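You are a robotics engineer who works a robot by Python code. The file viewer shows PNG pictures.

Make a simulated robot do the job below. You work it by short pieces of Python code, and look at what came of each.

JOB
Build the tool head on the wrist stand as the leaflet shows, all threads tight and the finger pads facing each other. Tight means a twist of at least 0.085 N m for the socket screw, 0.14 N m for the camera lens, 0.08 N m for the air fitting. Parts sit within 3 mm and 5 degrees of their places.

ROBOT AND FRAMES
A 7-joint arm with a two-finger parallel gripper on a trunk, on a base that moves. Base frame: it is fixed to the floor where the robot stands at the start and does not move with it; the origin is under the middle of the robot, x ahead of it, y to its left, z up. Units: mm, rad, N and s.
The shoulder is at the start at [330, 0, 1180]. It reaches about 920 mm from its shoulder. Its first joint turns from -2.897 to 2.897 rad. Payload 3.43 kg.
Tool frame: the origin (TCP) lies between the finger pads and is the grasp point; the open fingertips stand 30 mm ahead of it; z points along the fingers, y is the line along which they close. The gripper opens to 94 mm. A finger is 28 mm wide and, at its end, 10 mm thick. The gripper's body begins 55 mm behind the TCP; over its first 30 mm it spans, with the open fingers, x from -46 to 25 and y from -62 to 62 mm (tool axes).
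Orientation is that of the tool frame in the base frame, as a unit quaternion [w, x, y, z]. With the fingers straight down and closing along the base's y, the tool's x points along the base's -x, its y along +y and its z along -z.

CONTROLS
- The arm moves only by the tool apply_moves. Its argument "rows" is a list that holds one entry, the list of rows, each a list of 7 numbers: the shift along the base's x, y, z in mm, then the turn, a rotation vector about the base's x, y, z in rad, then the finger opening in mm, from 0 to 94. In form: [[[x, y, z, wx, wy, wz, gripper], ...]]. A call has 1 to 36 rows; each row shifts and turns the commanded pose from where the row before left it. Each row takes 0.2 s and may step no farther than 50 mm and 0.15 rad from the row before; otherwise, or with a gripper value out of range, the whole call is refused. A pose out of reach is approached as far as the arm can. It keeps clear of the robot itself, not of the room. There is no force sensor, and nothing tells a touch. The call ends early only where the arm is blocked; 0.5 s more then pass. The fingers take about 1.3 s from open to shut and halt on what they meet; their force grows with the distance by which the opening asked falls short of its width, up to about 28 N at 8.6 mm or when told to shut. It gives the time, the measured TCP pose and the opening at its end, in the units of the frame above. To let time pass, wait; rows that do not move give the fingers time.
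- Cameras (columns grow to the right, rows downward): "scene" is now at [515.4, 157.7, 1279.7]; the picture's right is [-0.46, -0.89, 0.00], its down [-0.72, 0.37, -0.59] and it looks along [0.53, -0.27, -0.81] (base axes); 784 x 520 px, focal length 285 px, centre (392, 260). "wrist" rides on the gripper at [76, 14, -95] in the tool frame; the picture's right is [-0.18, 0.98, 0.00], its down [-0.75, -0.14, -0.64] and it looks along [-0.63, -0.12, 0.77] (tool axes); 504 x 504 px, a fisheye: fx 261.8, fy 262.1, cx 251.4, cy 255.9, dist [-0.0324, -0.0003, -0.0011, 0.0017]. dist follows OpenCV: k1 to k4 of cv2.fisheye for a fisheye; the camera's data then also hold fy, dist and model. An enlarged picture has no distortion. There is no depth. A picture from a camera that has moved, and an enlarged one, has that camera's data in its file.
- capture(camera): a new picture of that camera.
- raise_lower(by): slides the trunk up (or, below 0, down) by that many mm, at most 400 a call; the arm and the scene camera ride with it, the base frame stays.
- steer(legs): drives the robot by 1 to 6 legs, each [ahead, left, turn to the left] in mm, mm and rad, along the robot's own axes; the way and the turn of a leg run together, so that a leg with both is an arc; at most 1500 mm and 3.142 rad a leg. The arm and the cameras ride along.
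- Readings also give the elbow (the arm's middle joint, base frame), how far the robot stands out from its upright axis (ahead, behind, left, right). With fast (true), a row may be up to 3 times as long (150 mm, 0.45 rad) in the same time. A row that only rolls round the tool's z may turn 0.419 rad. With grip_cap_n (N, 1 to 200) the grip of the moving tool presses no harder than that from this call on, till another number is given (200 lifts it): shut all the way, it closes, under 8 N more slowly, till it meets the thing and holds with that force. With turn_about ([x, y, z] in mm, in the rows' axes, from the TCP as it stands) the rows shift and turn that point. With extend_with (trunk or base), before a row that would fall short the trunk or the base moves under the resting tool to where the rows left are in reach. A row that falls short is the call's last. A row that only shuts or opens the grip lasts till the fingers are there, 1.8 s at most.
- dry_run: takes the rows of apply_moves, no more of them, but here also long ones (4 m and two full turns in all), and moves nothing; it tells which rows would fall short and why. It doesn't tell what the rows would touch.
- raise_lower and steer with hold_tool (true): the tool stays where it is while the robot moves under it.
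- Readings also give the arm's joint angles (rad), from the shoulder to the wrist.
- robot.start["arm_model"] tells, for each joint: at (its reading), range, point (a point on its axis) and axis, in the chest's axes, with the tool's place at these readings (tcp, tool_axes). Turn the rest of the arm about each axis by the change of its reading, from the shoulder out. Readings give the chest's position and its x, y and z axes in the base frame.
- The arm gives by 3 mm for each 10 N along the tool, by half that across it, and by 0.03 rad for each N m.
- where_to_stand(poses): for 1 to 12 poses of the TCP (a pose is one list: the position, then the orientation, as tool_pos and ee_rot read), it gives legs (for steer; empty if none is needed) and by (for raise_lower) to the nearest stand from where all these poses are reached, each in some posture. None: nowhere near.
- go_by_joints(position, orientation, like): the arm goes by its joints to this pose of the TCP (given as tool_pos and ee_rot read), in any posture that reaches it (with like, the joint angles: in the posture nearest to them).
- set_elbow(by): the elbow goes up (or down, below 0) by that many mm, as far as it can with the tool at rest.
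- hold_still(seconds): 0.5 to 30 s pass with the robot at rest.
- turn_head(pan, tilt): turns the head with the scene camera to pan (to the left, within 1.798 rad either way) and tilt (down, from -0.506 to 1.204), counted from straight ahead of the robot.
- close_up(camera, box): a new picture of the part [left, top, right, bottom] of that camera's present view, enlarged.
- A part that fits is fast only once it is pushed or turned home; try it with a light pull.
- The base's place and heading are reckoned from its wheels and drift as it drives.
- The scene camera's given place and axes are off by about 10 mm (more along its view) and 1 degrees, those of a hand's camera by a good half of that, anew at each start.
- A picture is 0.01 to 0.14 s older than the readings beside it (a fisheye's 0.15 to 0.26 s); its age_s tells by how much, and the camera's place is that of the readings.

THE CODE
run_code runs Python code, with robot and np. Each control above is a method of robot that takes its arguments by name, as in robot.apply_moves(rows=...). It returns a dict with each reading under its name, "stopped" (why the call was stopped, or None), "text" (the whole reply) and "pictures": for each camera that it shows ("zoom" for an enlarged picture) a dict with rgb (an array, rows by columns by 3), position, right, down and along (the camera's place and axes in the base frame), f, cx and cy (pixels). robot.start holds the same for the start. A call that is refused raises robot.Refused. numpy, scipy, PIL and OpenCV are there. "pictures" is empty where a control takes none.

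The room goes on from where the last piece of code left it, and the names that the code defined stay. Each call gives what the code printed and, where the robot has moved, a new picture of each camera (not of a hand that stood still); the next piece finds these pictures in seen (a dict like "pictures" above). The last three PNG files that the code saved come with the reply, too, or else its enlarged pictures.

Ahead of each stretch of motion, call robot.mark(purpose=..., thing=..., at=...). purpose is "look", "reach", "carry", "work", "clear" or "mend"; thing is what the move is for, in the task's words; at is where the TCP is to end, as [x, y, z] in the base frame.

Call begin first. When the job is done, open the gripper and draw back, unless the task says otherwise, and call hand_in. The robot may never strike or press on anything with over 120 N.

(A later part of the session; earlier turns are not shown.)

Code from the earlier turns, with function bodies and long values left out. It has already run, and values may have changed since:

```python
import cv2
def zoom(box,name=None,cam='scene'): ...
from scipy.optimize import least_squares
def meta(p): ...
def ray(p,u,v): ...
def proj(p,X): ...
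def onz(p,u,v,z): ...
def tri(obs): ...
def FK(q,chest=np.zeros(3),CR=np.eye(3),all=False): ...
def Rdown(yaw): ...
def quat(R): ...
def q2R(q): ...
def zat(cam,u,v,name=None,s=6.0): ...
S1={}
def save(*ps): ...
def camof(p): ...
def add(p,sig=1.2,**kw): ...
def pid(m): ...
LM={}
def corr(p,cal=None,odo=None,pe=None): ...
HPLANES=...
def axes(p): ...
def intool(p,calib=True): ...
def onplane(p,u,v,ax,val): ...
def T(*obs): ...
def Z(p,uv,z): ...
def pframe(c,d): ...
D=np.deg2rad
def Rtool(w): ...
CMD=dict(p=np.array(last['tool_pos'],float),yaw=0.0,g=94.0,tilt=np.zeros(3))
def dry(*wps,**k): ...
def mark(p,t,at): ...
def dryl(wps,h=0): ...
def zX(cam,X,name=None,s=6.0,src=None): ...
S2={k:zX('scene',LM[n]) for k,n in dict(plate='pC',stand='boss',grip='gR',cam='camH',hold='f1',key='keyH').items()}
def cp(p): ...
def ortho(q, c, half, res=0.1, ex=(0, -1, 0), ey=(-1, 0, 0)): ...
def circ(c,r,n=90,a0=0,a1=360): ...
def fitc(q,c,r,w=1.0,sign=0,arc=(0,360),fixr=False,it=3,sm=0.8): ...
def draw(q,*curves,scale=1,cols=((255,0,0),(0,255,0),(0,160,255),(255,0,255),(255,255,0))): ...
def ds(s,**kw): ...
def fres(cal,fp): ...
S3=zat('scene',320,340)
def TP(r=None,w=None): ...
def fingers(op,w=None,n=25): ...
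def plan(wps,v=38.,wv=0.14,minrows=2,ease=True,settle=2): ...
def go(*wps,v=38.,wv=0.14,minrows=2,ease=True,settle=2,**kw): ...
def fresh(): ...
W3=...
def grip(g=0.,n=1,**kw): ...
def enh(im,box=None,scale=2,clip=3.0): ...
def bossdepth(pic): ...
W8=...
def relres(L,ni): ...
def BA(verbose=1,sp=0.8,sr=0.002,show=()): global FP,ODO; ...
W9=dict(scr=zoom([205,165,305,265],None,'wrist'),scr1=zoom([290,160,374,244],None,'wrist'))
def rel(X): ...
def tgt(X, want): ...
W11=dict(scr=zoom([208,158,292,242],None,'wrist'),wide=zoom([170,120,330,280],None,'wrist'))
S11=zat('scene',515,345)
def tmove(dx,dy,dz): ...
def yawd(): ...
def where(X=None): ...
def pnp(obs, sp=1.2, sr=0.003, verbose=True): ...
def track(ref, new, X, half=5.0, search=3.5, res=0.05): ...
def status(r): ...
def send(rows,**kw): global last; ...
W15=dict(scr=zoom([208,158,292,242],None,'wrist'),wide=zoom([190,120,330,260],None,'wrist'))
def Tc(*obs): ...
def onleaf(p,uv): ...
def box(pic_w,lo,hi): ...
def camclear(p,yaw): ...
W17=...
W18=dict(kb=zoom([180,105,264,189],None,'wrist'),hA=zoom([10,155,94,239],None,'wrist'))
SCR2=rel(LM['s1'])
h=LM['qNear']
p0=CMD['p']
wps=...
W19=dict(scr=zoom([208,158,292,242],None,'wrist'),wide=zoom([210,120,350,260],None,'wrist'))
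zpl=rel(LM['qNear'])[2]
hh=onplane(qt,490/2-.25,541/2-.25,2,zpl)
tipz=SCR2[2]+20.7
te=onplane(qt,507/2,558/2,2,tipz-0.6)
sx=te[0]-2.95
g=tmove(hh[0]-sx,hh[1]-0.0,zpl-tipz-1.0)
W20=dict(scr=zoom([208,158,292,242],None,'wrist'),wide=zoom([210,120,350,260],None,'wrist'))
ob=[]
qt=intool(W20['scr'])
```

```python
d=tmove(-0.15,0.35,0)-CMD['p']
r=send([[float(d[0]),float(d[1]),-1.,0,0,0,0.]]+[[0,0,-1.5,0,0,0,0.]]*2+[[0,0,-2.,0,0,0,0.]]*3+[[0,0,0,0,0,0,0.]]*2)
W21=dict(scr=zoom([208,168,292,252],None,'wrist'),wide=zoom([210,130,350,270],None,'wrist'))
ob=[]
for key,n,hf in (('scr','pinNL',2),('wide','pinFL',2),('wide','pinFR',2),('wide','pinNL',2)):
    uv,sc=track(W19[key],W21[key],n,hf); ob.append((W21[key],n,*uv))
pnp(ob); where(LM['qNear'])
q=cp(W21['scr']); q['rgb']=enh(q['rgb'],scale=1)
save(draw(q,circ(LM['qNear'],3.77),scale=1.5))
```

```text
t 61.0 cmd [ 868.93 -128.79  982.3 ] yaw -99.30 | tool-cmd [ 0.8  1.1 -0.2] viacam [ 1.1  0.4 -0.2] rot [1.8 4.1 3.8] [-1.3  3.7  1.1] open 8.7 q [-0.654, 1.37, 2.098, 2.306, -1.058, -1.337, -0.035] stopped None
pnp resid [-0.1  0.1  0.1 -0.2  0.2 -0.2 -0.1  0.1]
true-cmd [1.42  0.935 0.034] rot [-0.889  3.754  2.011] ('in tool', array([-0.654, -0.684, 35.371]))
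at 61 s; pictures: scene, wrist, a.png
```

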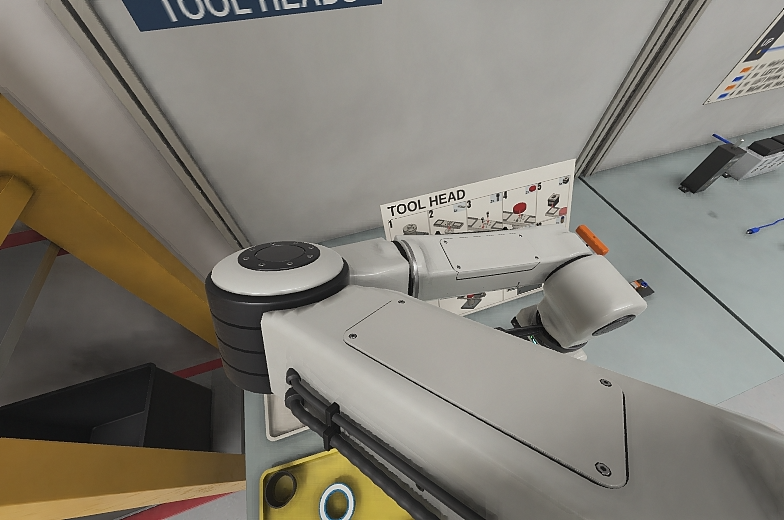

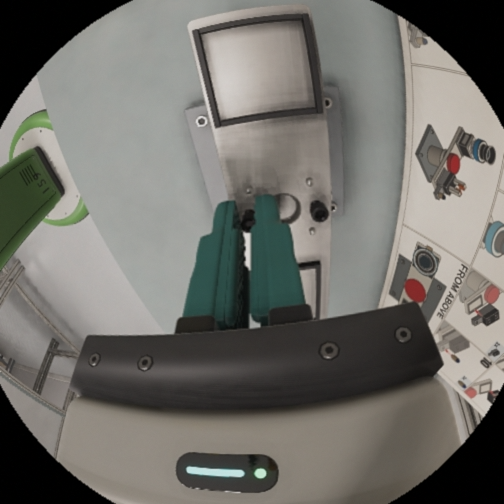

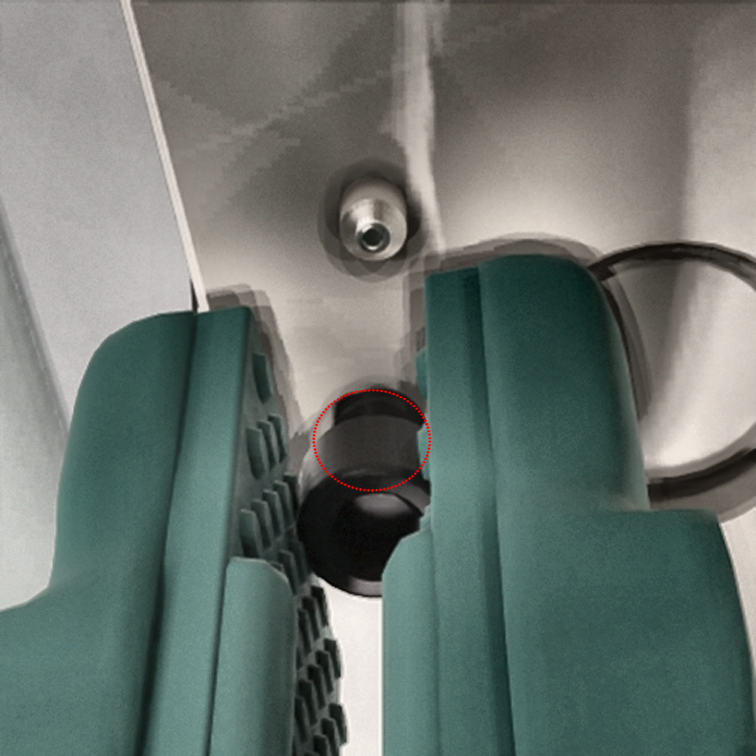

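```python
def tbox(w,lo,hi):
    p,R=TP(w=w); pts=[]
    for ax in range(3):
        o=[i for i in range(3) if i!=ax]
        for a in (lo[o[0]],hi[o[0]]):
            for b in (lo[o[1]],hi[o[1]]):
                X=np.zeros((20,3)); X[:,ax]=np.linspace(lo[ax],hi[ax],20); X[:,o[0]]=a; X[:,o[1]]=b; pts.append(X)
    return p+np.vstack(pts)@R.T
save(draw(cp(S11),tbox(W11['scr'],[-46,-20,-115],[-20,20,-80]),tbox(W11['scr'],[-22,-62,-70],[22,62,-55])),draw(cp(S3),tbox(W3['plate'],[-46,-20,-115],[-20,20,-80]),tbox(W3['plate'],[-22,-62,-70],[22,62,-55])))
```

```text
at 61 s; pictures: a.png, b.png
```

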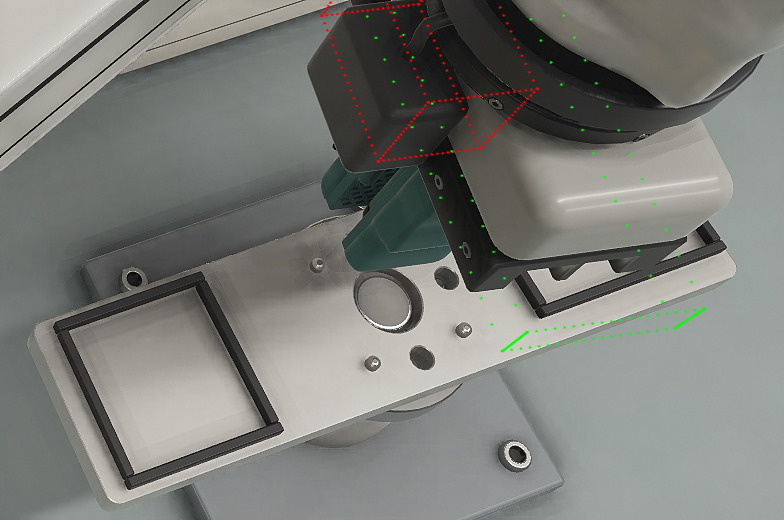

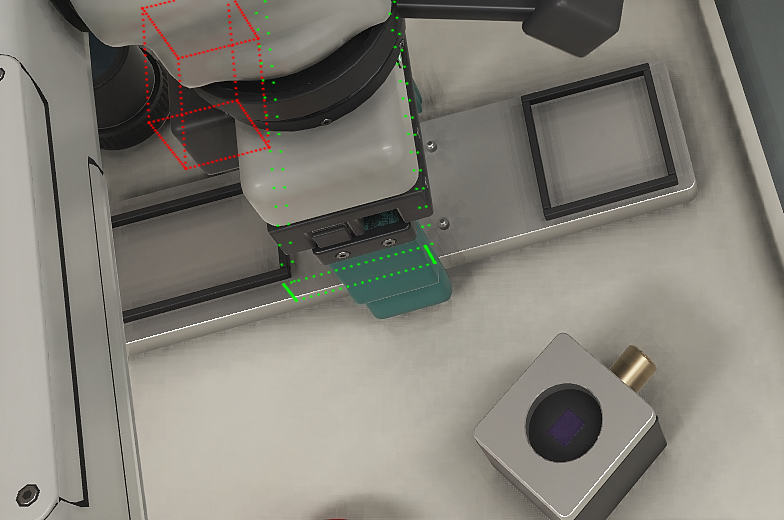

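```python
mark('clear','socket screw',CMD['p']+[0,0,25])
r=send([[0,0,0,0,0,0,26.]])
k5=LM['key5']; p0=CMD['p']
mark('reach','hex key',[k5[0],k5[1],945])
r=go((p0[0],p0[1],1008,-99.3,26),(910,-250,1045,-60,38),(985,-425,1042,-14,38),(k5[0]-0.5,k5[1],1026,-9.3,38),settle=3)
W22=dict(key=zoom([170,100,330,260],None,'wrist'),hA=zoom([150,0,300,100],None,'wrist'),wide=zoom([100,60,400,360],None,'wrist'))
S22=zat('scene',515,350)
save(draw(cp(W22['key']),circ(LM['key5'],2),circ(LM['keyH'],3.8),scale=2),draw(cp(W22['hA']),circ(LM['f1'],2),circ(LM['f2'],2),circ(LM['hsL'],2),circ(LM['fit'],2),scale=2),S22)
```

```text
t 62.0 cmd [ 868.93 -128.79  982.3 ] yaw -99.30 | tool-cmd [ 1.1  1.2 -0.6] viacam [ 1.4  0.5 -0.6] rot [-1.1  4.3  3.8] [-1.6  4.   1.3] open 25.8 q [-0.656, 1.368, 2.1, 2.304, -1.058, -1.335, -0.035] stopped None
t 65.7 cmd [ 999.77 -443.55 1026.  ] yaw -9.30 | tool-cmd [0.4 0.3 0.4] viacam [-0.7 -0.   0.8] rot [-1.8  2.2 -3.8] [-0.5  1.4 -3.4] open 38.1 q [0.168, 1.21, 1.475, 1.318, -1.199, -1.567, -1.304] stopped None
at 66 s; pictures: scene, wrist, a.png, b.png, c.png
```

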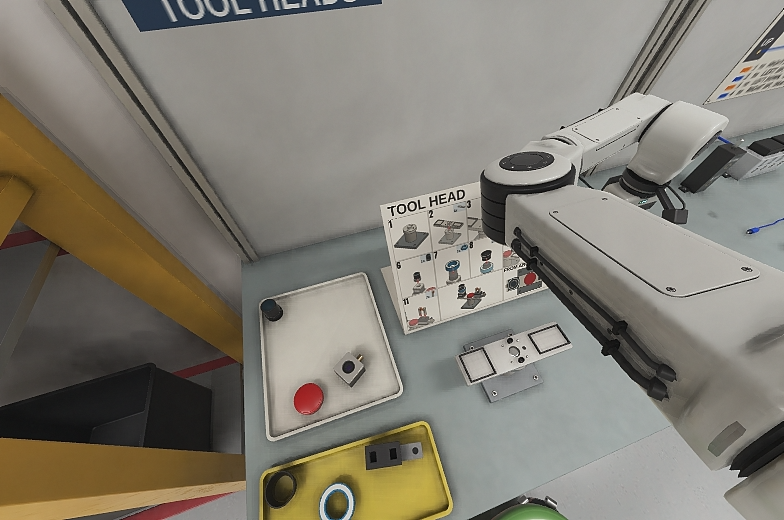

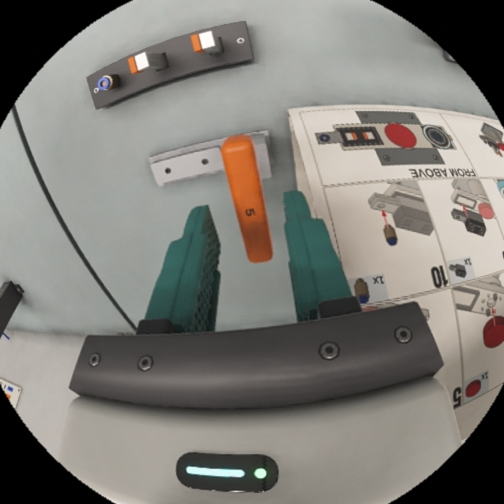

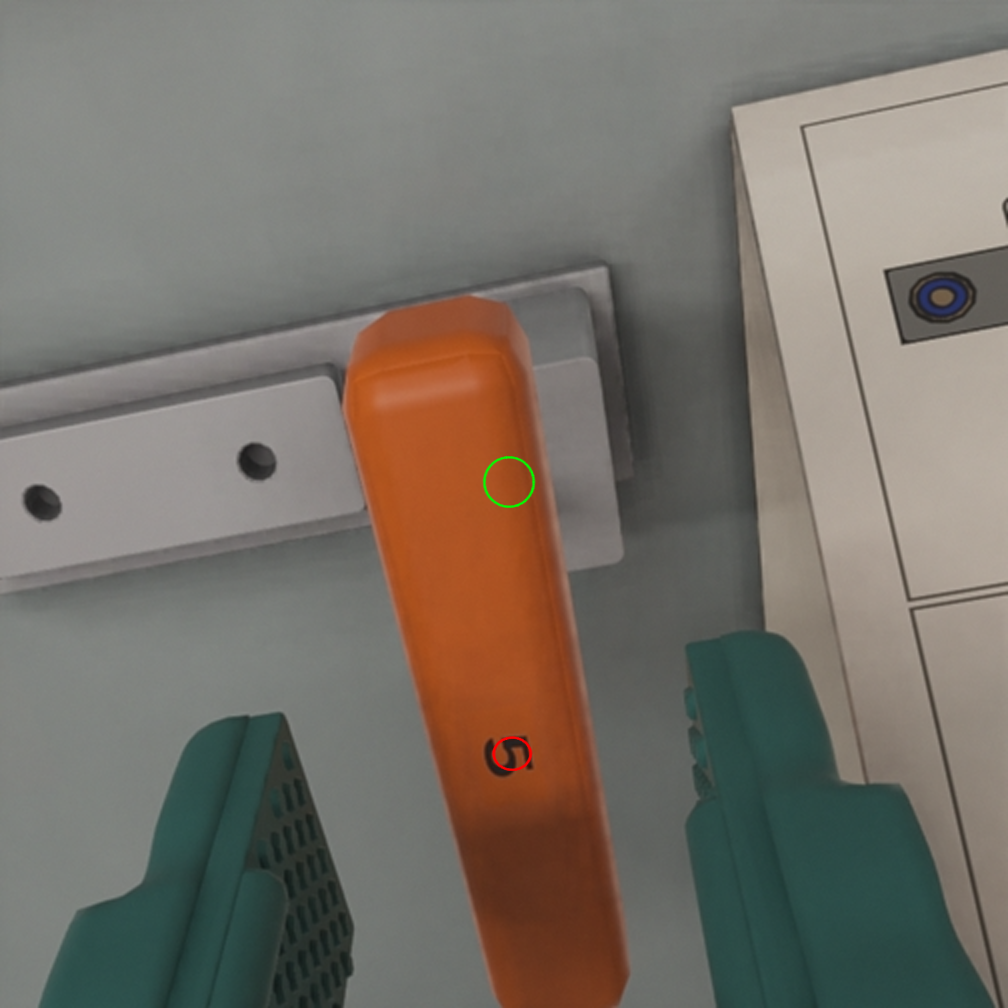

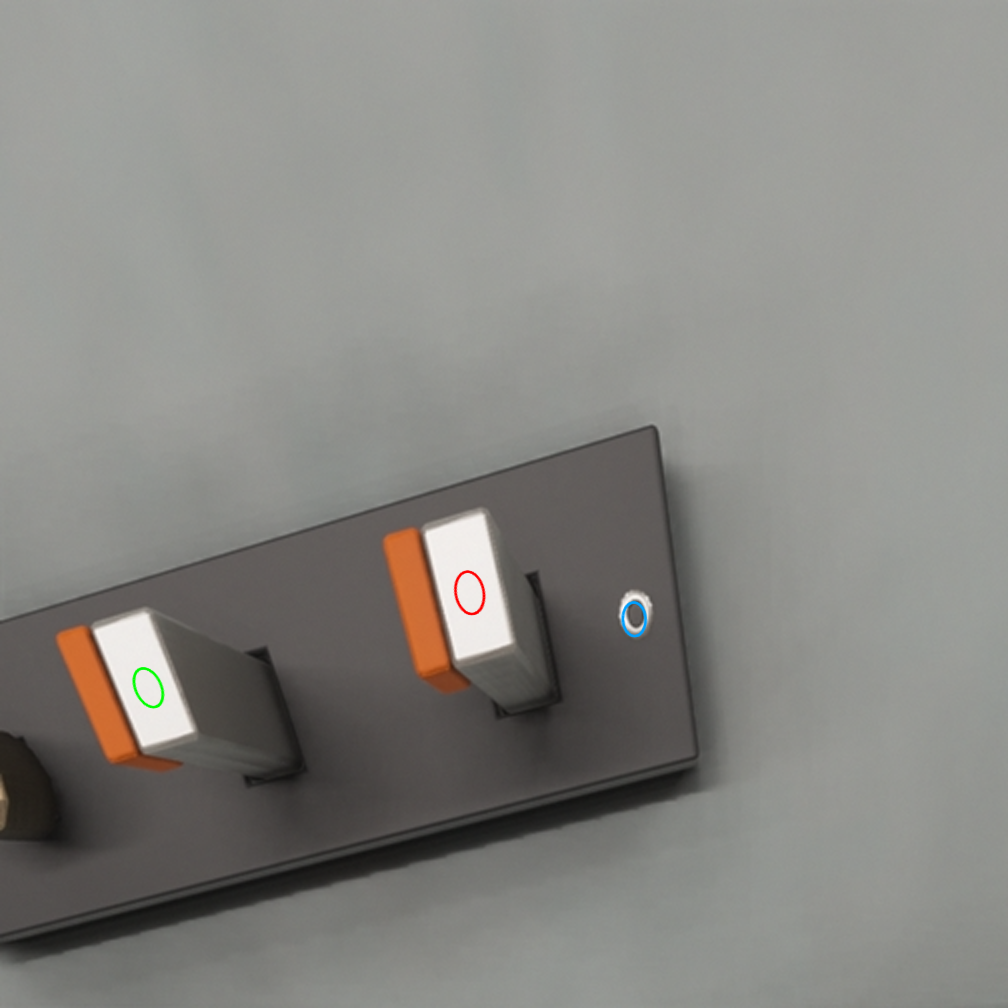

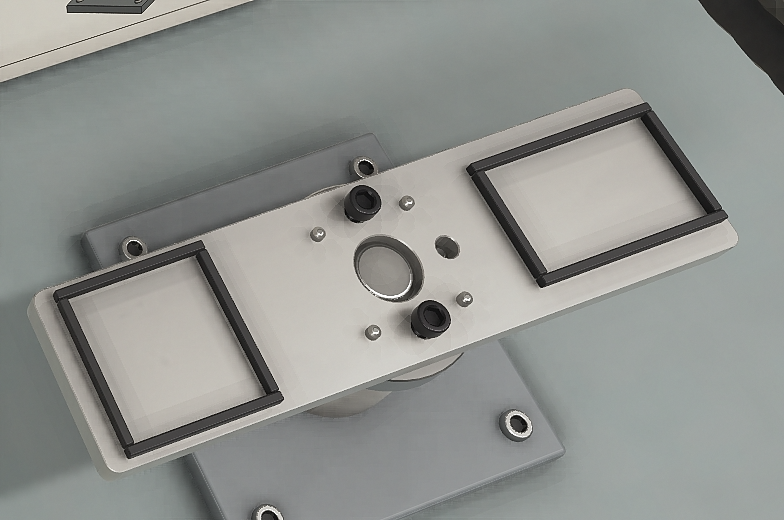

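```python
add(W22['key'],**ds(2,key5=(508,756),dot=(942,297),s2hole=(42,502),s1hole=(257,461))); add(W8['key'],**ds(2,dot=(699,225)))
add(W22['hA'],sig=1.5,**ds(2,f1=(470,586),f2=(146,681),hsL=(636,612)))
add(S1['key'],dot=(86,426)); add(S2['key'],dot=(279,330))
BA(1,show=('key5','keyH','s2hole','dot')); where(LM['key5']); print(rel(LM['keyH']))
qt=intool(W22['key']); zk=rel(LM['key5'])[2]
for uv in ((345,400),(420,700),(497,1000),(540,400),(590,700),(628,970)): print(uv,onplane(qt,uv[0]/2,uv[1]/2,2,zk+2.5))
kc=(LM['key5']+LM['keyH'])/2; kc[2]=LM['key5'][2]
g=tgt(kc,[0,0,-42]); print(g)
```

```text
cost 141.5 dof 354 fp [13.545  0.639 28.943] wrist [-0.177 -1.694  5.101] [-4.742  6.22  -0.107]
dot        [ 996.773 -377.212  904.387] [0.406 0.43  0.975]
key5       [1000.244 -443.655  987.271] [0.39  0.401 0.916]
keyH       [1000.142 -443.79   905.931] [0.394 0.408 0.948]
s2hole     [ 986.376 -527.79   873.51 ] [0.489 0.871 1.82 ]
true-cmd [-0.42  -0.018  0.079] rot [-2.041  1.235 -2.003] ('in tool', array([-0.931,  0.149, 38.808]))
[ -0.925   0.178 120.147]
(345, 400) [37.279 -8.262 41.308]
(420, 700) [ 5.936 -8.337 41.308]
(497, 1000) [-37.189  -8.192  41.308]
(540, 400) [34.015  9.444 41.308]
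(590, 700) [ 2.622  9.532 41.308]
(628, 970) [-35.337   8.781  41.308]
[1000.561 -443.79   945.191]
at 66 s; pictures: none, as the robot has not moved
```

```python
mark('reach','hex key',g)
r=go((g[0],g[1]+0.3,g[2],-9.3,38),v=18,settle=3)
W23=dict(key=zoom([170,140,330,300],None,'wrist'),hole=zoom([100,130,220,250],None,'wrist'),dot=zoom([330,120,430,220],None,'wrist'))
save(draw(cp(W23['key']),circ(LM['key5'],2),circ(LM['keyH'],3.8),scale=1.5),draw(cp(W23['hole']),circ(LM['s2hole'],3.4),scale=1.5),draw(cp(W23['dot']),circ(LM['dot'],1),scale=1.5))
```

```text
t 67.8 cmd [1000.56 -443.49  945.19] yaw -9.30 | tool-cmd [1.7 1.4 1.7] viacam [1.6 1.1 0.6] rot [-2.   0.2 -3.8] [-2.8  0.8 -3. ] open 38.1 q [0.188, 1.107, 1.525, 1.192, -1.121, -1.442, -1.234] stopped None
at 68 s; pictures: scene, wrist, a.png, b.png, c.png
```

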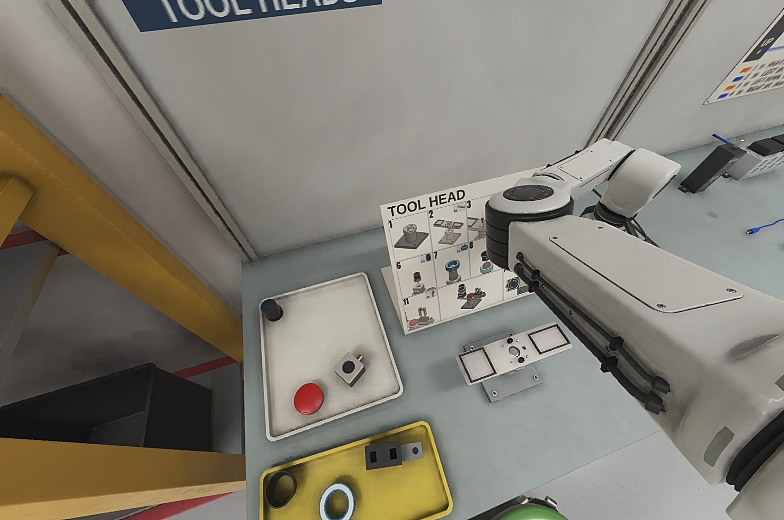

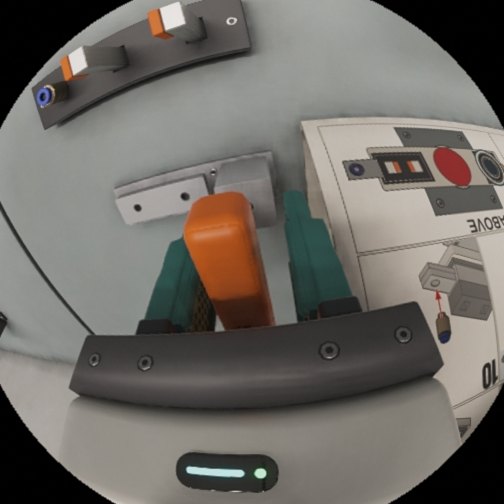

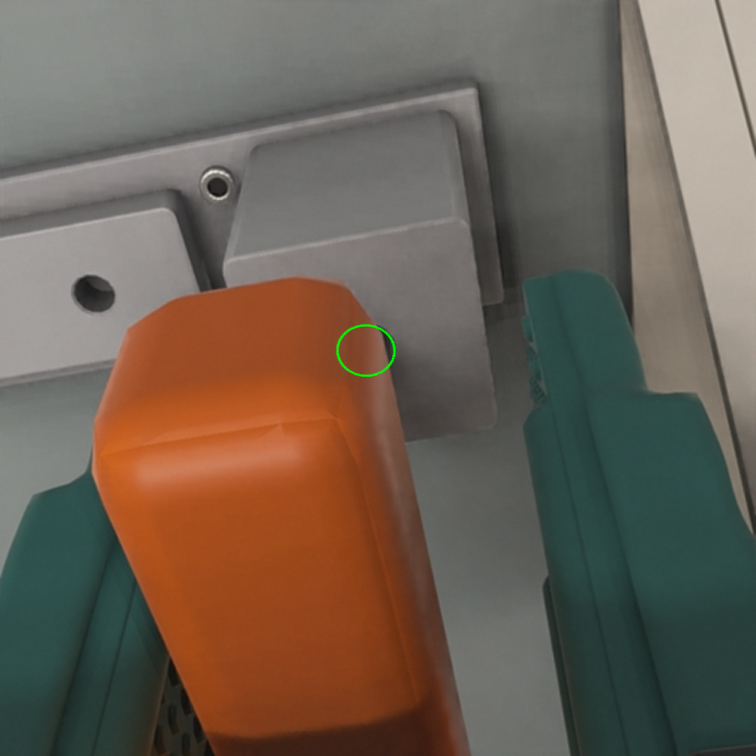

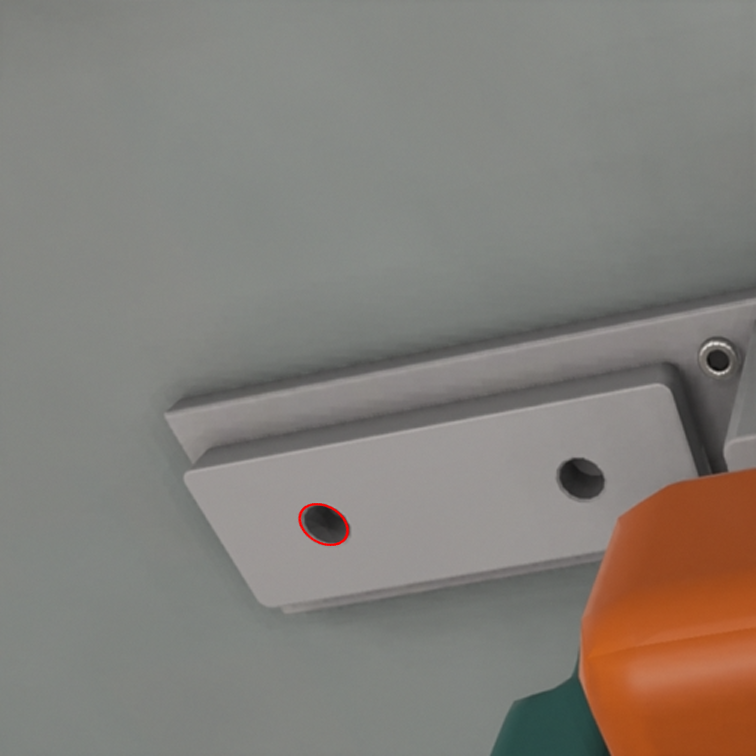

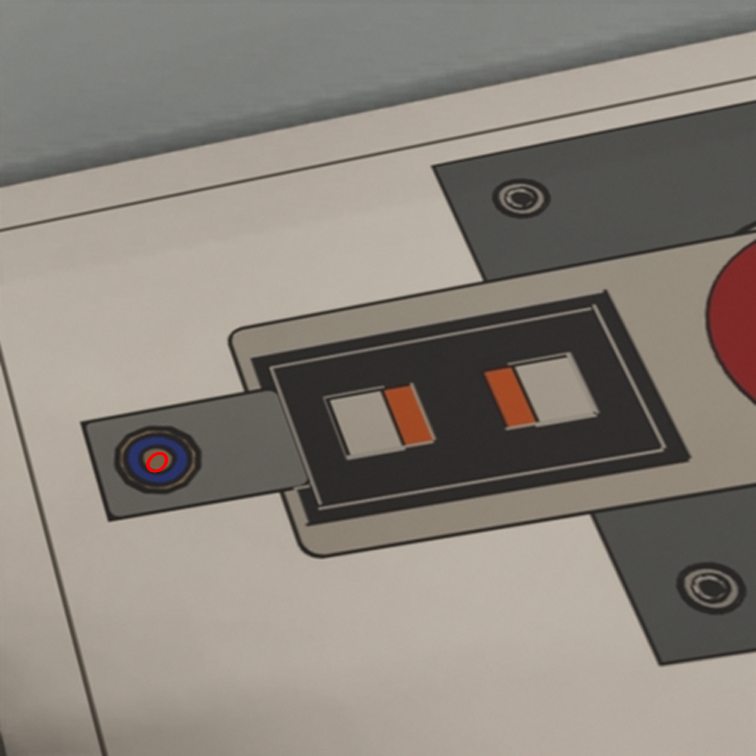

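```python
add(W23['hole'],**ds(1.5,s2hole=(326,525),s1hole=(581,479),kb1=(717,357))); add(W23['dot'],**ds(1.5,dot=(158,459))); add(W23['key'],**ds(1.5,kb1=(217,184),s1hole=(94,294)))
HPLANES.append(['s1hole','s2hole'])
BA(1,show=('keyH','s1hole','s2hole','kb1')); where(LM['key5']); print(rel(LM['keyH']))
qt=intool(W23['key']); kx,ky,kz=rel(LM['key5'])
sil=np.array([onplane(qt,u/1.5,v/1.5,2,kz+19) for u,v in ((130,325),(180,297),(300,278),(345,285),(375,320),(390,355))]); print(sil)
cam=intool(W23['key'])['position']; print('cam in tool',cam)
for L in (105,112,118):
  for dz,dx in ((0,0),(6,0),(6,-2),(8,-3)):
    top=kz-dz; tip=np.array([dx,0,top+L]); f=(top+19-cam[2])/(tip[2]-cam[2]); P_=cam+(tip-cam)*f
    print(L,dz,dx,'line of sight at handle, in handle axes',np.round(P_[:2]-[dx,0],1))
print('silhouette in handle axes',sil[:,:2]-[kx,ky])
```

```text
cost 143.8 dof 367 fp [13.551  0.644 28.944] wrist [-0.187 -1.72   5.078] [-4.93   6.296 -0.191]
kb1        [ 985.652 -463.867  867.135] [0.459 0.412 1.105]
keyH       [1000.133 -443.746  905.87 ] [0.382 0.385 0.939]
s1hole     [ 992.77  -487.929  874.588] [0.511 0.584 1.316]
s2hole     [ 986.476 -527.242  874.585] [0.456 0.659 1.309]
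true-cmd [1.736 0.874 0.952] rot [-3.126  0.444 -3.122] ('in tool', array([  1.854,  -1.438, -41.086]))
[ 1.952 -1.344 40.278]
[[ 41.141  -9.787 -22.086]
 [ 42.534  -5.8   -22.086]
 [ 42.41    2.45  -22.086]
 [ 41.371   5.29  -22.086]
 [ 38.457   6.779 -22.086]
 [ 35.598   7.307 -22.086]]
cam in tool [ 74.133  13.66  -90.   ]
105 0 0 line of sight at handle, in handle axes [41.4  7.6]
105 6 0 line of sight at handle, in handle axes [43.1  7.9]
105 6 -2 line of sight at handle, in handle axes [44.3  7.9]
105 8 -3 line of sight at handle, in handle axes [45.5  8.1]
112 0 0 line of sight at handle, in handle axes [42.8  7.9]
112 6 0 line of sight at handle, in handle axes [44.5  8.2]
112 6 -2 line of sight at handle, in handle axes [45.7  8.2]
112 8 -3 line of sight at handle, in handle axes [46.9  8.3]
118 0 0 line of sight at handle, in handle axes [44.   8.1]
118 6 0 line of sight at handle, in handle axes [45.6  8.4]
118 6 -2 line of sight at handle, in handle axes [46.8  8.4]
118 8 -3 line of sight at handle, in handle axes [48.1  8.5]
silhouette in handle axes [[39.286 -8.349]
 [40.679 -4.362]
 [40.556  3.888]
 [39.517  6.728]
 [36.602  8.217]
 [33.744  8.745]]
at 68 s; pictures: none, as the robot has not moved
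```

```python
g=tmove(1.8,-1.2,4.5)
r=go((*g,-9.3,38),v=3,settle=1)
r=grip(0,3)
W24=dict(key=zoom([170,140,330,300],None,'wrist'),hole=zoom([100,130,220,250],None,'wrist'),dot=zoom([330,120,430,220],None,'wrist'))
ob=[]
for key,n,hf in (('hole','s1hole',4.2),('hole','s2hole',4.2),('hole','kb1',3),('dot','dot',4)):
    uv,sc=track(W23[key],W24[key],n,hf); ob.append((W24[key],n,*uv)); print(n,sc)
pnp(ob); where(LM['key5']); print(rel(LM['keyH'])); KEYPOSE=(TP(),CMD['p'].copy(),CMD['yaw'])
save(draw(cp(W24['key']),circ(LM['keyH'],3.8),scale=1.5))
```

```text
t 68.6 cmd [ 998.59 -444.38  940.69] yaw -9.30 | tool-cmd [0.4 0.4 0.7] viacam [1.3 0.5 0.3] rot [-2.   0.2 -3.8] [ 0.1 -1.9 -3.6] open 38.1 q [0.197, 1.11, 1.548, 1.182, -1.134, -1.419, -1.241] stopped None
t 69.8 cmd [ 998.59 -444.38  940.69] yaw -9.30 | tool-cmd [0.4 0.3 1. ] viacam [1.4 0.5 0.7] rot [-1.8  2.2 -3.8] [ 0.  -1.  -3.6] open 21.6 q [0.197, 1.11, 1.546, 1.182, -1.134, -1.421, -1.241] stopped None
s1hole 0.9814491271972656
s2hole 0.9829655885696411
kb1 0.9305187463760376
dot 0.8936145901679993
pnp resid [ 0.   0.1 -0.   0.2 -0.  -0.1 -0.  -0.2]
true-cmd [1.068 0.118 0.952] rot [-1.169 -0.956 -2.572] ('in tool', array([ -0.526,   0.707, -45.59 ]))
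[-0.342  0.625 35.773]
at 70 s; pictures: scene, wrist, a.png
```

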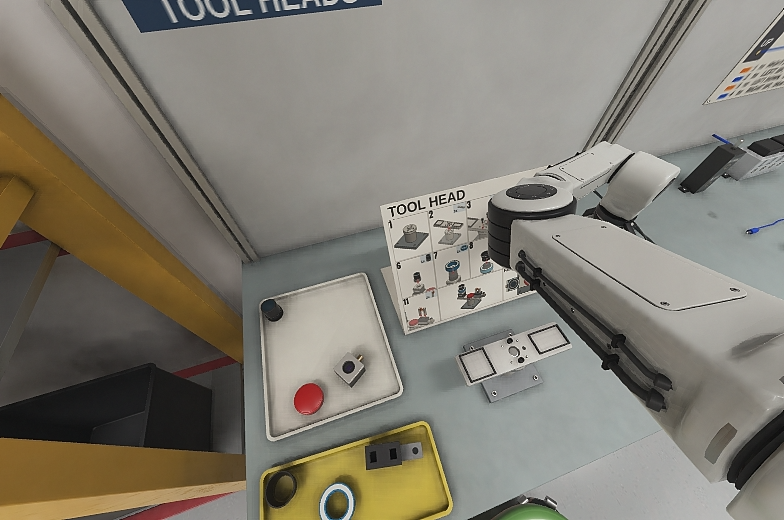

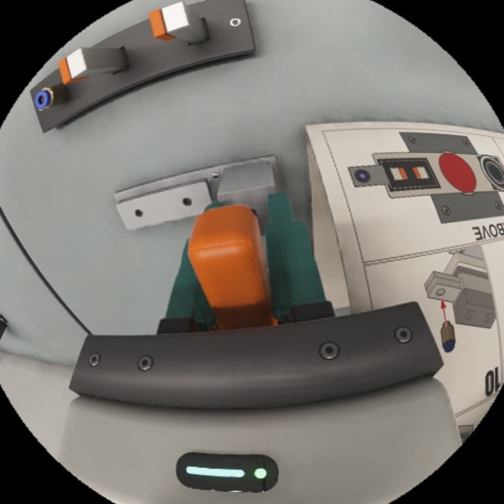

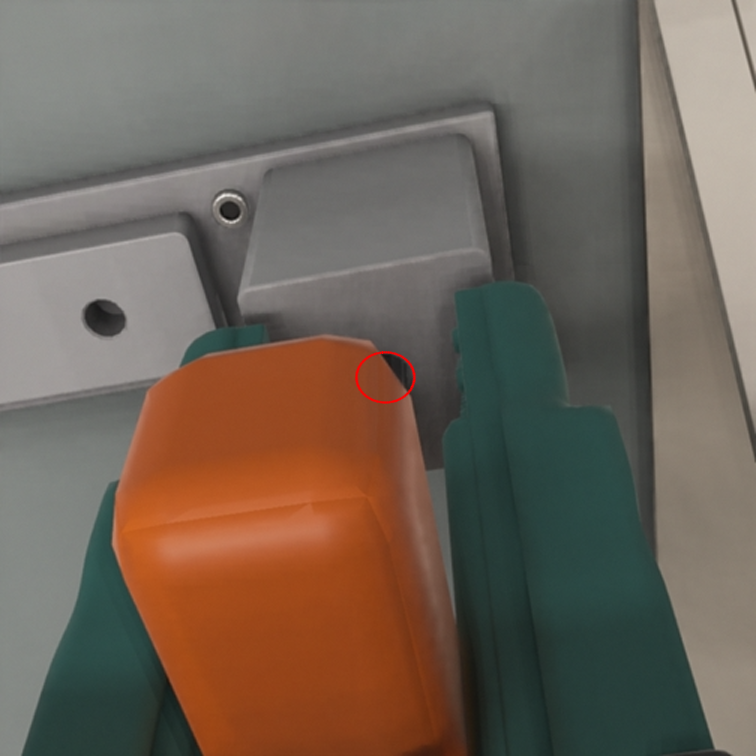

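```python
def topview(pic,c,half=7,res=0.02,clip=4,gamma=0.55):
    q=cp(pic); im=ortho(q,c,half,res,ex=(1,0,0),ey=(0,-1,0)).astype(float)/255
    return (np.clip(im,0,1)**gamma*255).astype(np.uint8)
def hexagon(c,a,af=5.4,n=12):
    R_=af/2/np.cos(np.pi/6); V=[np.array(c)+R_*np.array([np.cos(D(a+30+60*i)),np.sin(D(a+30+60*i)),0]) for i in range(7)]
    return np.vstack([np.linspace(V[i],V[i+1],n,endpoint=False) for i in range(6)])
def grid(im,half,res,step=1):
    im=im.copy(); n=im.shape[0]
    for k in np.arange(-int(half),int(half)+1,step):
        x=int(round(n/2+k/res)); L=14 if k%5==0 else 6
        cv2.line(im,(x,0),(x,L),(255,255,0),1); cv2.line(im,(0,x),(L,x),(255,255,0),1)
    cv2.drawMarker(im,(n//2,n//2),(255,0,0),cv2.MARKER_CROSS,12,1); return im
add(W15['scr'],sig=2,**ds(2,headF=(498,616))); add(W19['wide'],**ds(2,headF=(689,625)))
BA(1,show=('headF','qFar')); hf=LM['headF']
a=grid(enh(topview(W15['scr'],hf),scale=1),7,0.02); b=grid(enh(topview(W19['wide'],hf),scale=1),7,0.02)
c_=grid(topview(W17['kb'],LM['keyH'],gamma=0.7),7,0.02); d_=grid(topview(W9['key'],LM['keyH'],gamma=0.5),7,0.02)
save(np.hstack([a,b]),np.hstack([c_,d_]))
```

```text
cost 144.0 dof 368 fp [13.551  0.643 28.944] wrist [-0.19  -1.72   5.079] [-4.93   6.315 -0.181]
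headF      [ 907.318 -134.739  956.381] [0.32  0.346 0.94 ]
qFar       [ 906.914 -134.327  947.024] [0.278 0.311 0.887]
at 70 s; pictures: a.png, b.png
```

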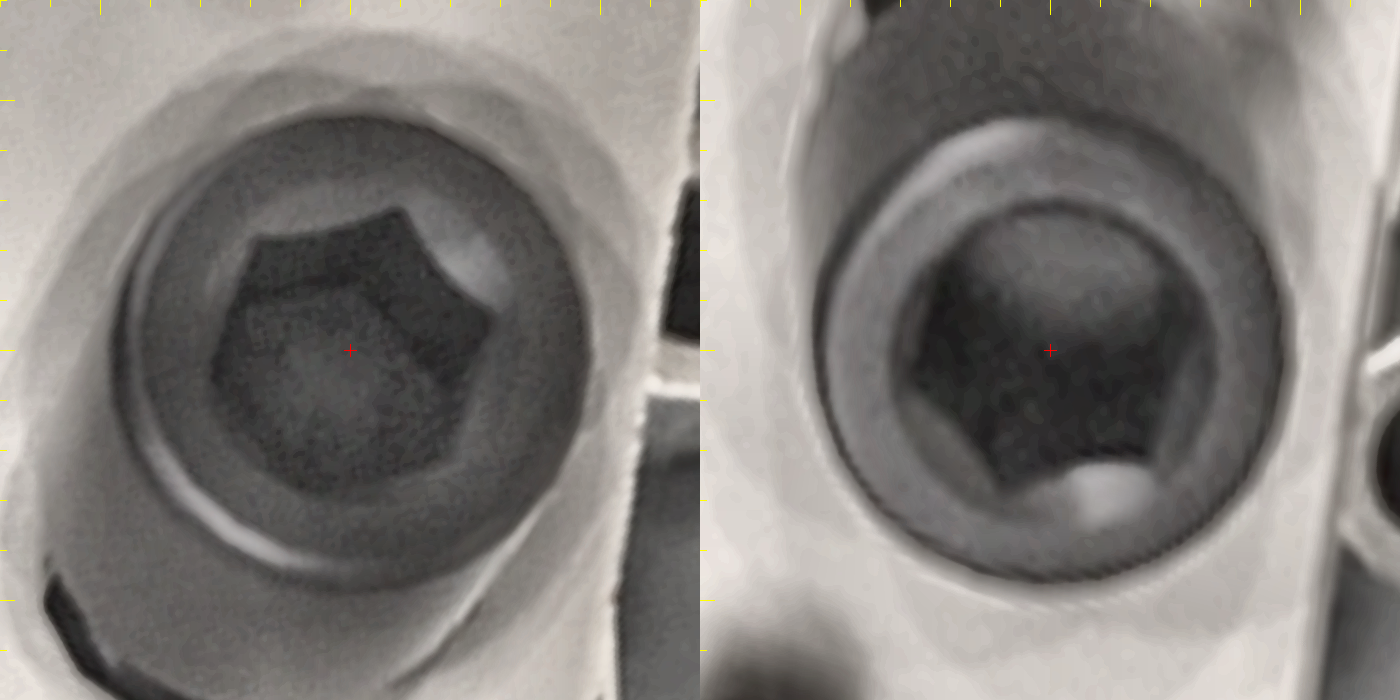

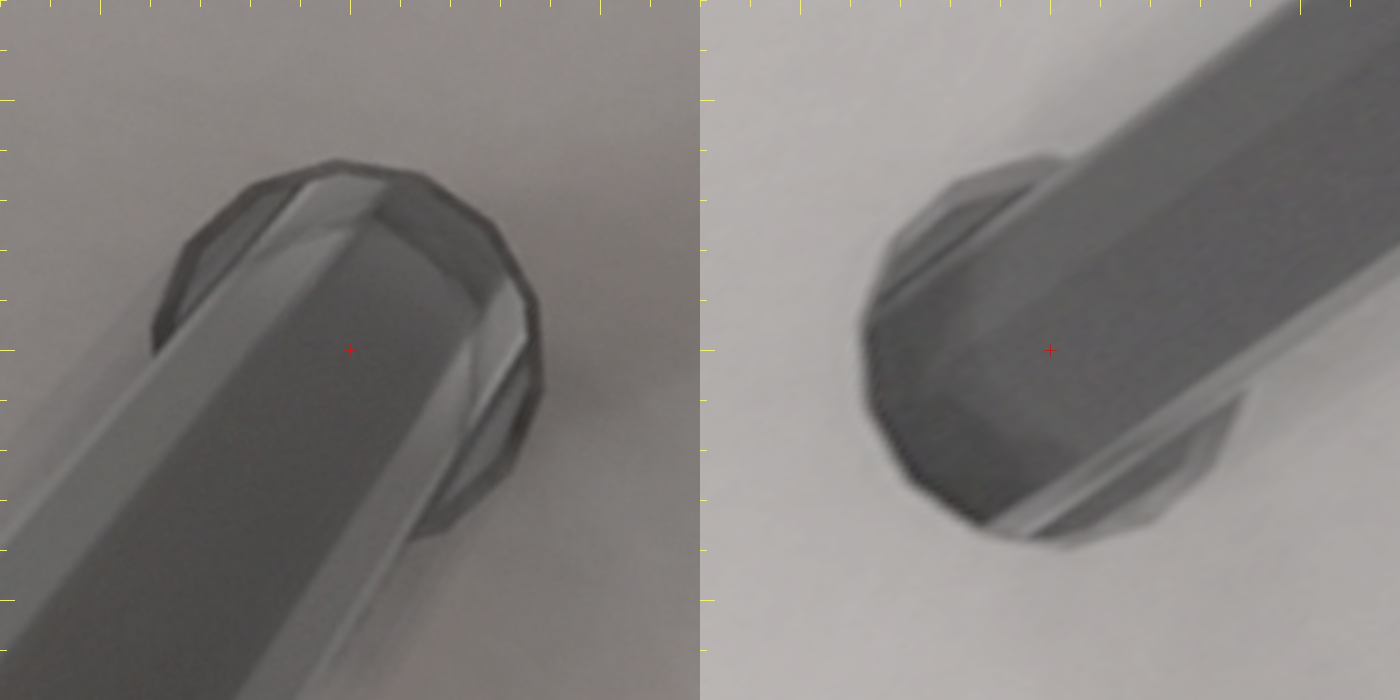

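```python
p0=CMD['p'].copy(); hf=LM['headF']
wps=[(p0[0],p0[1],965,-9.3,0),(p0[0],p0[1],995,-9.3,0),(965,-425,1045,0,0),(918,-250,1062,28,0),(hf[0],hf[1]-2,1056,41,0),(hf[0],hf[1],1046,41,0)]
print(dryl([w[:4] for w in wps]+[(hf[0],hf[1],1022,41),(hf[0],hf[1],1020,-259)]))
mark('carry','hex key',[hf[0],hf[1],1026])
r=go(*wps,v=32,settle=4)
W25=dict(tip=zoom([208,140,292,224],None,'wrist'),wide=zoom([190,100,330,240],None,'wrist')); S25=zat('scene',518,335)
qt=intool(W25['tip']); qt['rgb']=enh(W25['tip']['rgb'],scale=1)
ax=np.c_[np.full(9,-0.3),np.zeros(9),np.linspace(50,90,9)]
p,R=TP()
save(draw(qt,ax[:8],scale=2),draw(cp(W25['wide']),circ(LM['headF'],4.8),circ(LM['qC'],10.7),circ(LM['qDow'],3.75),scale=2),draw(cp(S25),(p+ax@R.T)[:8],scale=1.5))
```

```text
(10, 'every row is in reach')
t 73.9 cmd [ 907.32 -134.74 1046.  ] yaw 41.00 | tool-cmd [1.4 1.2 0.5] viacam [0.7 0.5 0.7] rot [-1.2 -2.6 -6.9] [-2.8 -2.  -4.3] open 21.6 q [-0.785, 1.169, 1.763, 2.304, -1.145, -1.698, -2.241] stopped None
at 74 s; pictures: scene, wrist, a.png, b.png, c.png
```

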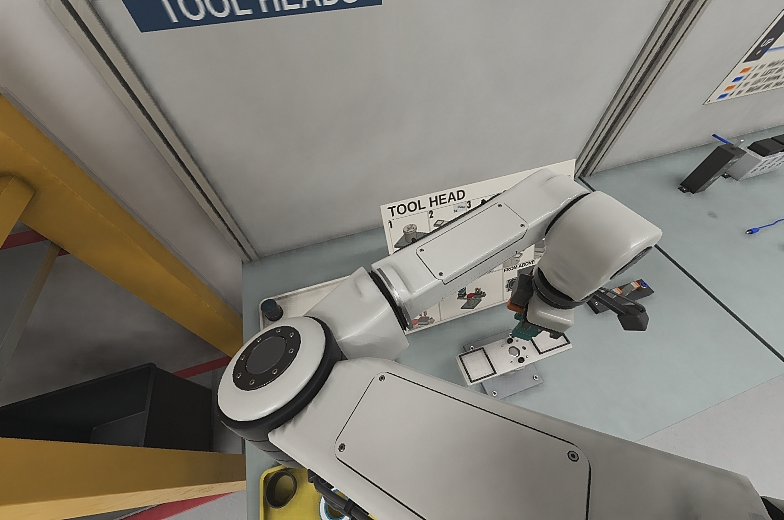

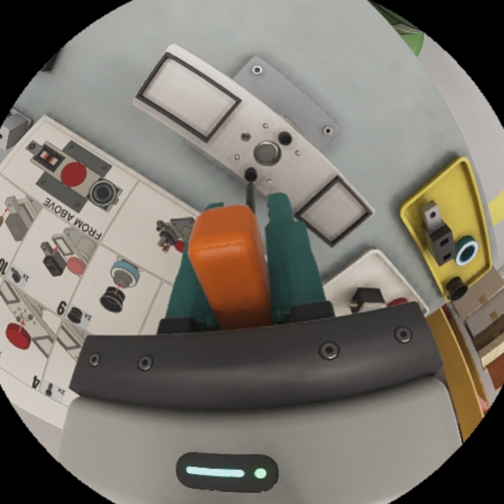

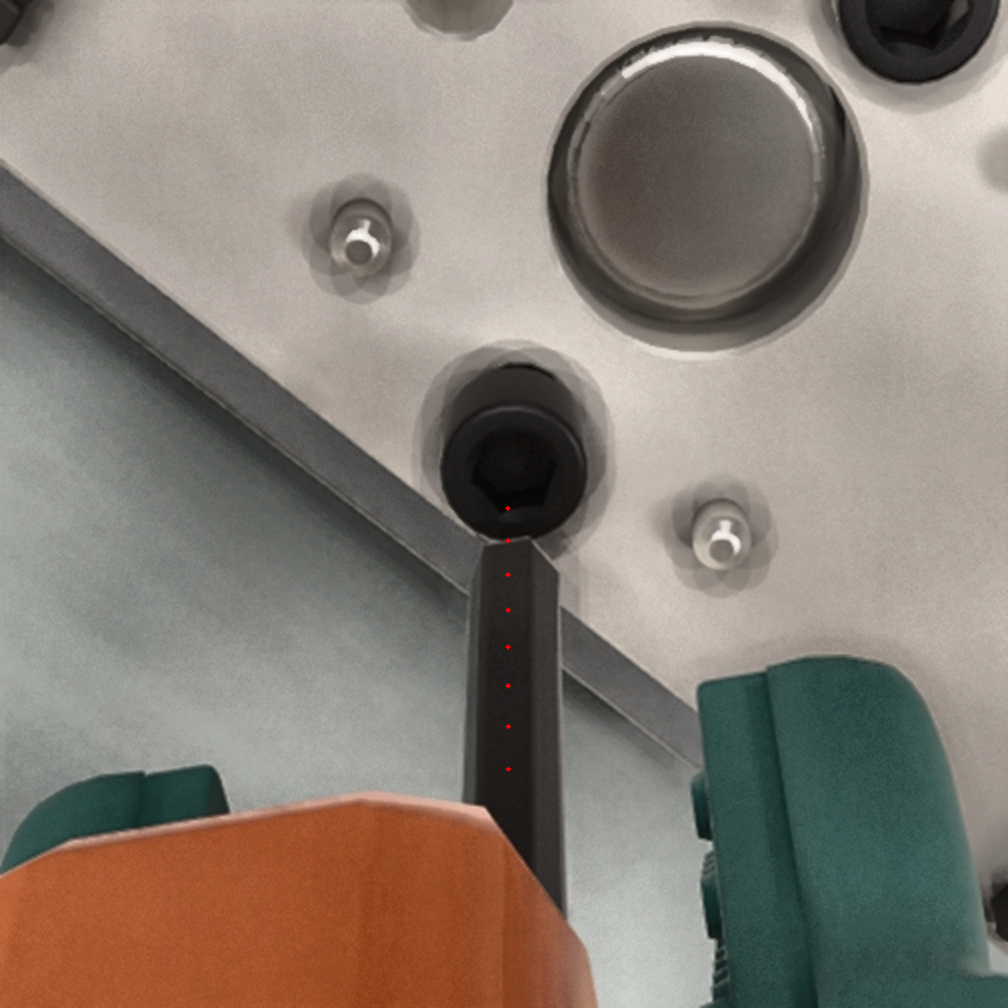

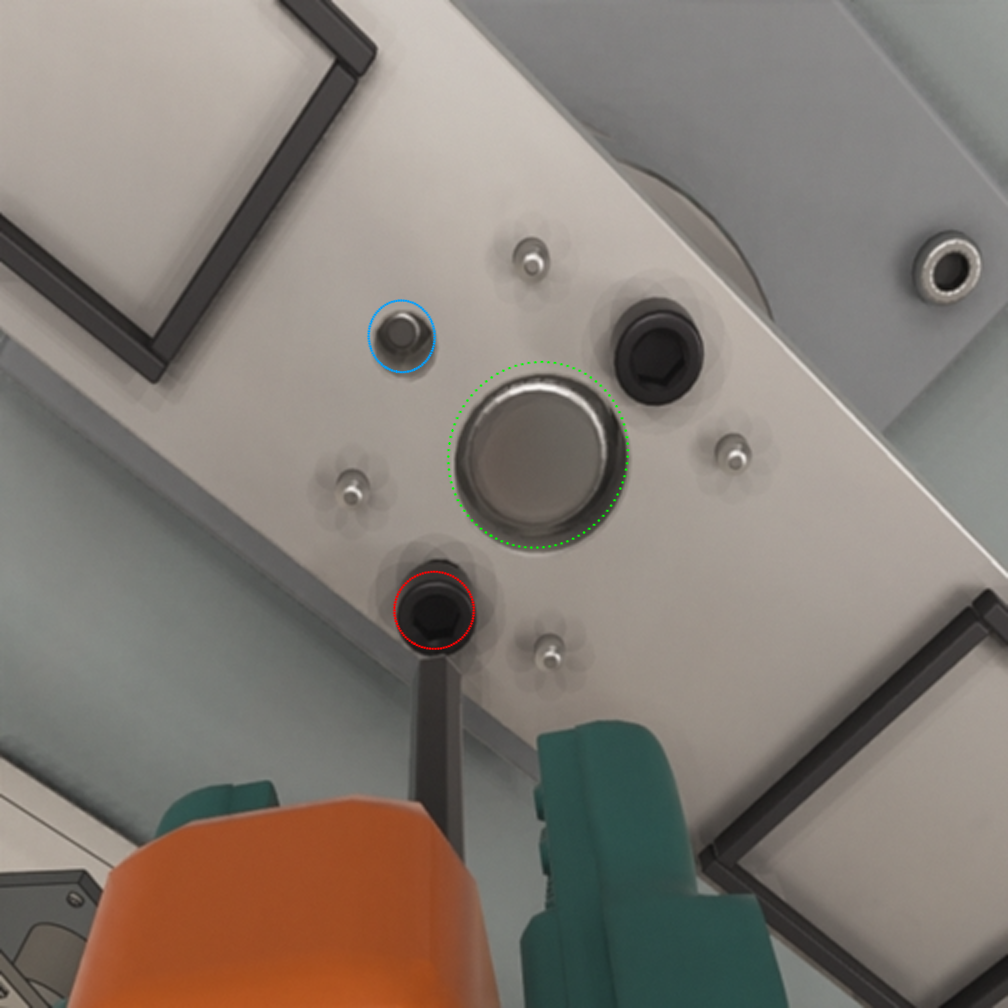

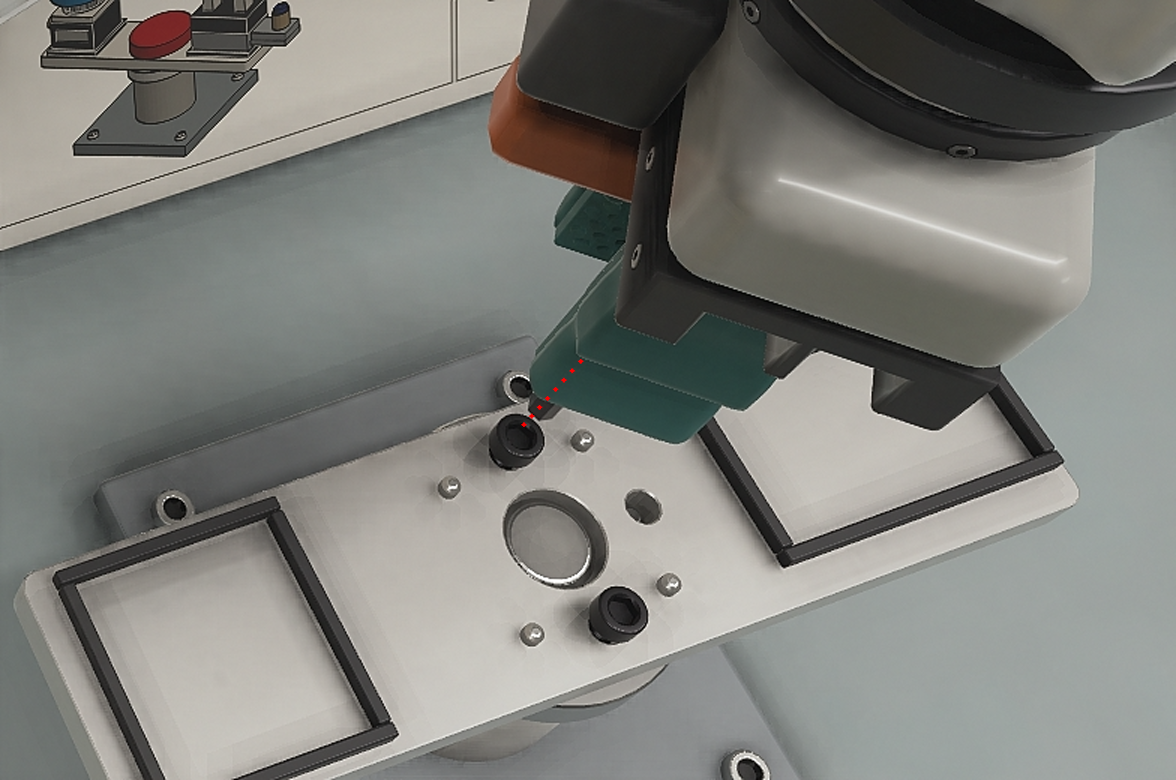

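```python
add(W25['tip'],**ds(2,pinFR=(359,249),pinFL=(721,550),headF=(513,474)))
add(W25['wide'],sig=0.8,**ds(2,pinFR=(353,494),pinFL=(553,659),pinNR=(534,265),pinNL=(738,460),bFL=(951,272),headN=(658,358),qDow=(403,343)))
add(S25,**ds(1.5,headF=(519,437),headN=(622,611),bBL=(172,508),qC=(555,539),qDow=(643,507),bFR=(746,770)))
add(S22,headF=(364,201),headN=(433,317),bBL=(134,247),bFR=(517,424),qC=(388,268),qDow=(447,247),bBR=(365,167))
BA(1,show=('headF','headN','qFar','qNear')); where(LM['headF']); print('ray',onplane(intool(W25['tip']),513/2-.25,474/2-.25,2,rel(LM['headF'])[2]))
qt=intool(W25['tip']); p,R=TP(); qs=cp(S25)
def rs(x):
    c=np.array(x[:3]); a=x[3]; cs=[c+2.887*np.array([np.cos(a+D(t)),np.sin(a+D(t)),0]) for t in (-30,30,90)]
    return np.r_[(proj(qt,cs)-(np.array([(484,543),(529,537),(559,575)])/2-.25)).ravel(),(proj(qs,p+R@c)-[541/1.5,408/1.5])/1.5,(c[0]+0.3)/0.4]
s=least_squares(rs,[-0.3,0.3,74.5,0]); print(s.x,np.rad2deg(s.x[3]),s.fun); TIP=s.x[:3]
save(np.hstack([grid(enh(topview(W25['tip'],LM['headF']),scale=1),7,0.02),grid(enh(topview(W25['wide'],LM['headN']),scale=1),7,0.02)]))
```

```text
cost 166.2 dof 411 fp [13.558  0.66  28.984] wrist [-0.191 -1.745  5.05 ] [-4.969  6.309 -0.162]
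headF      [ 907.33  -134.702  956.311] [0.289 0.3   0.909]
headN      [ 869.849 -128.773  956.195] [0.304 0.327 0.999]
qFar       [ 906.917 -134.319  947.04 ] [0.273 0.297 0.879]
qNear      [ 869.416 -128.392  946.957] [0.276 0.291 0.876]
true-cmd [ 0.411  0.192 -0.699] rot [-4.331 -1.832 -2.681] ('in tool', array([ 0.274,  0.542, 88.989]))
ray [ 0.256  0.49  88.989]
[-0.075  0.303 73.796  0.068] 3.917948246453894 [-0.151  0.143  0.66   0.593 -0.556 -0.614 -0.279  0.223  0.564]
at 74 s; pictures: a.png
```

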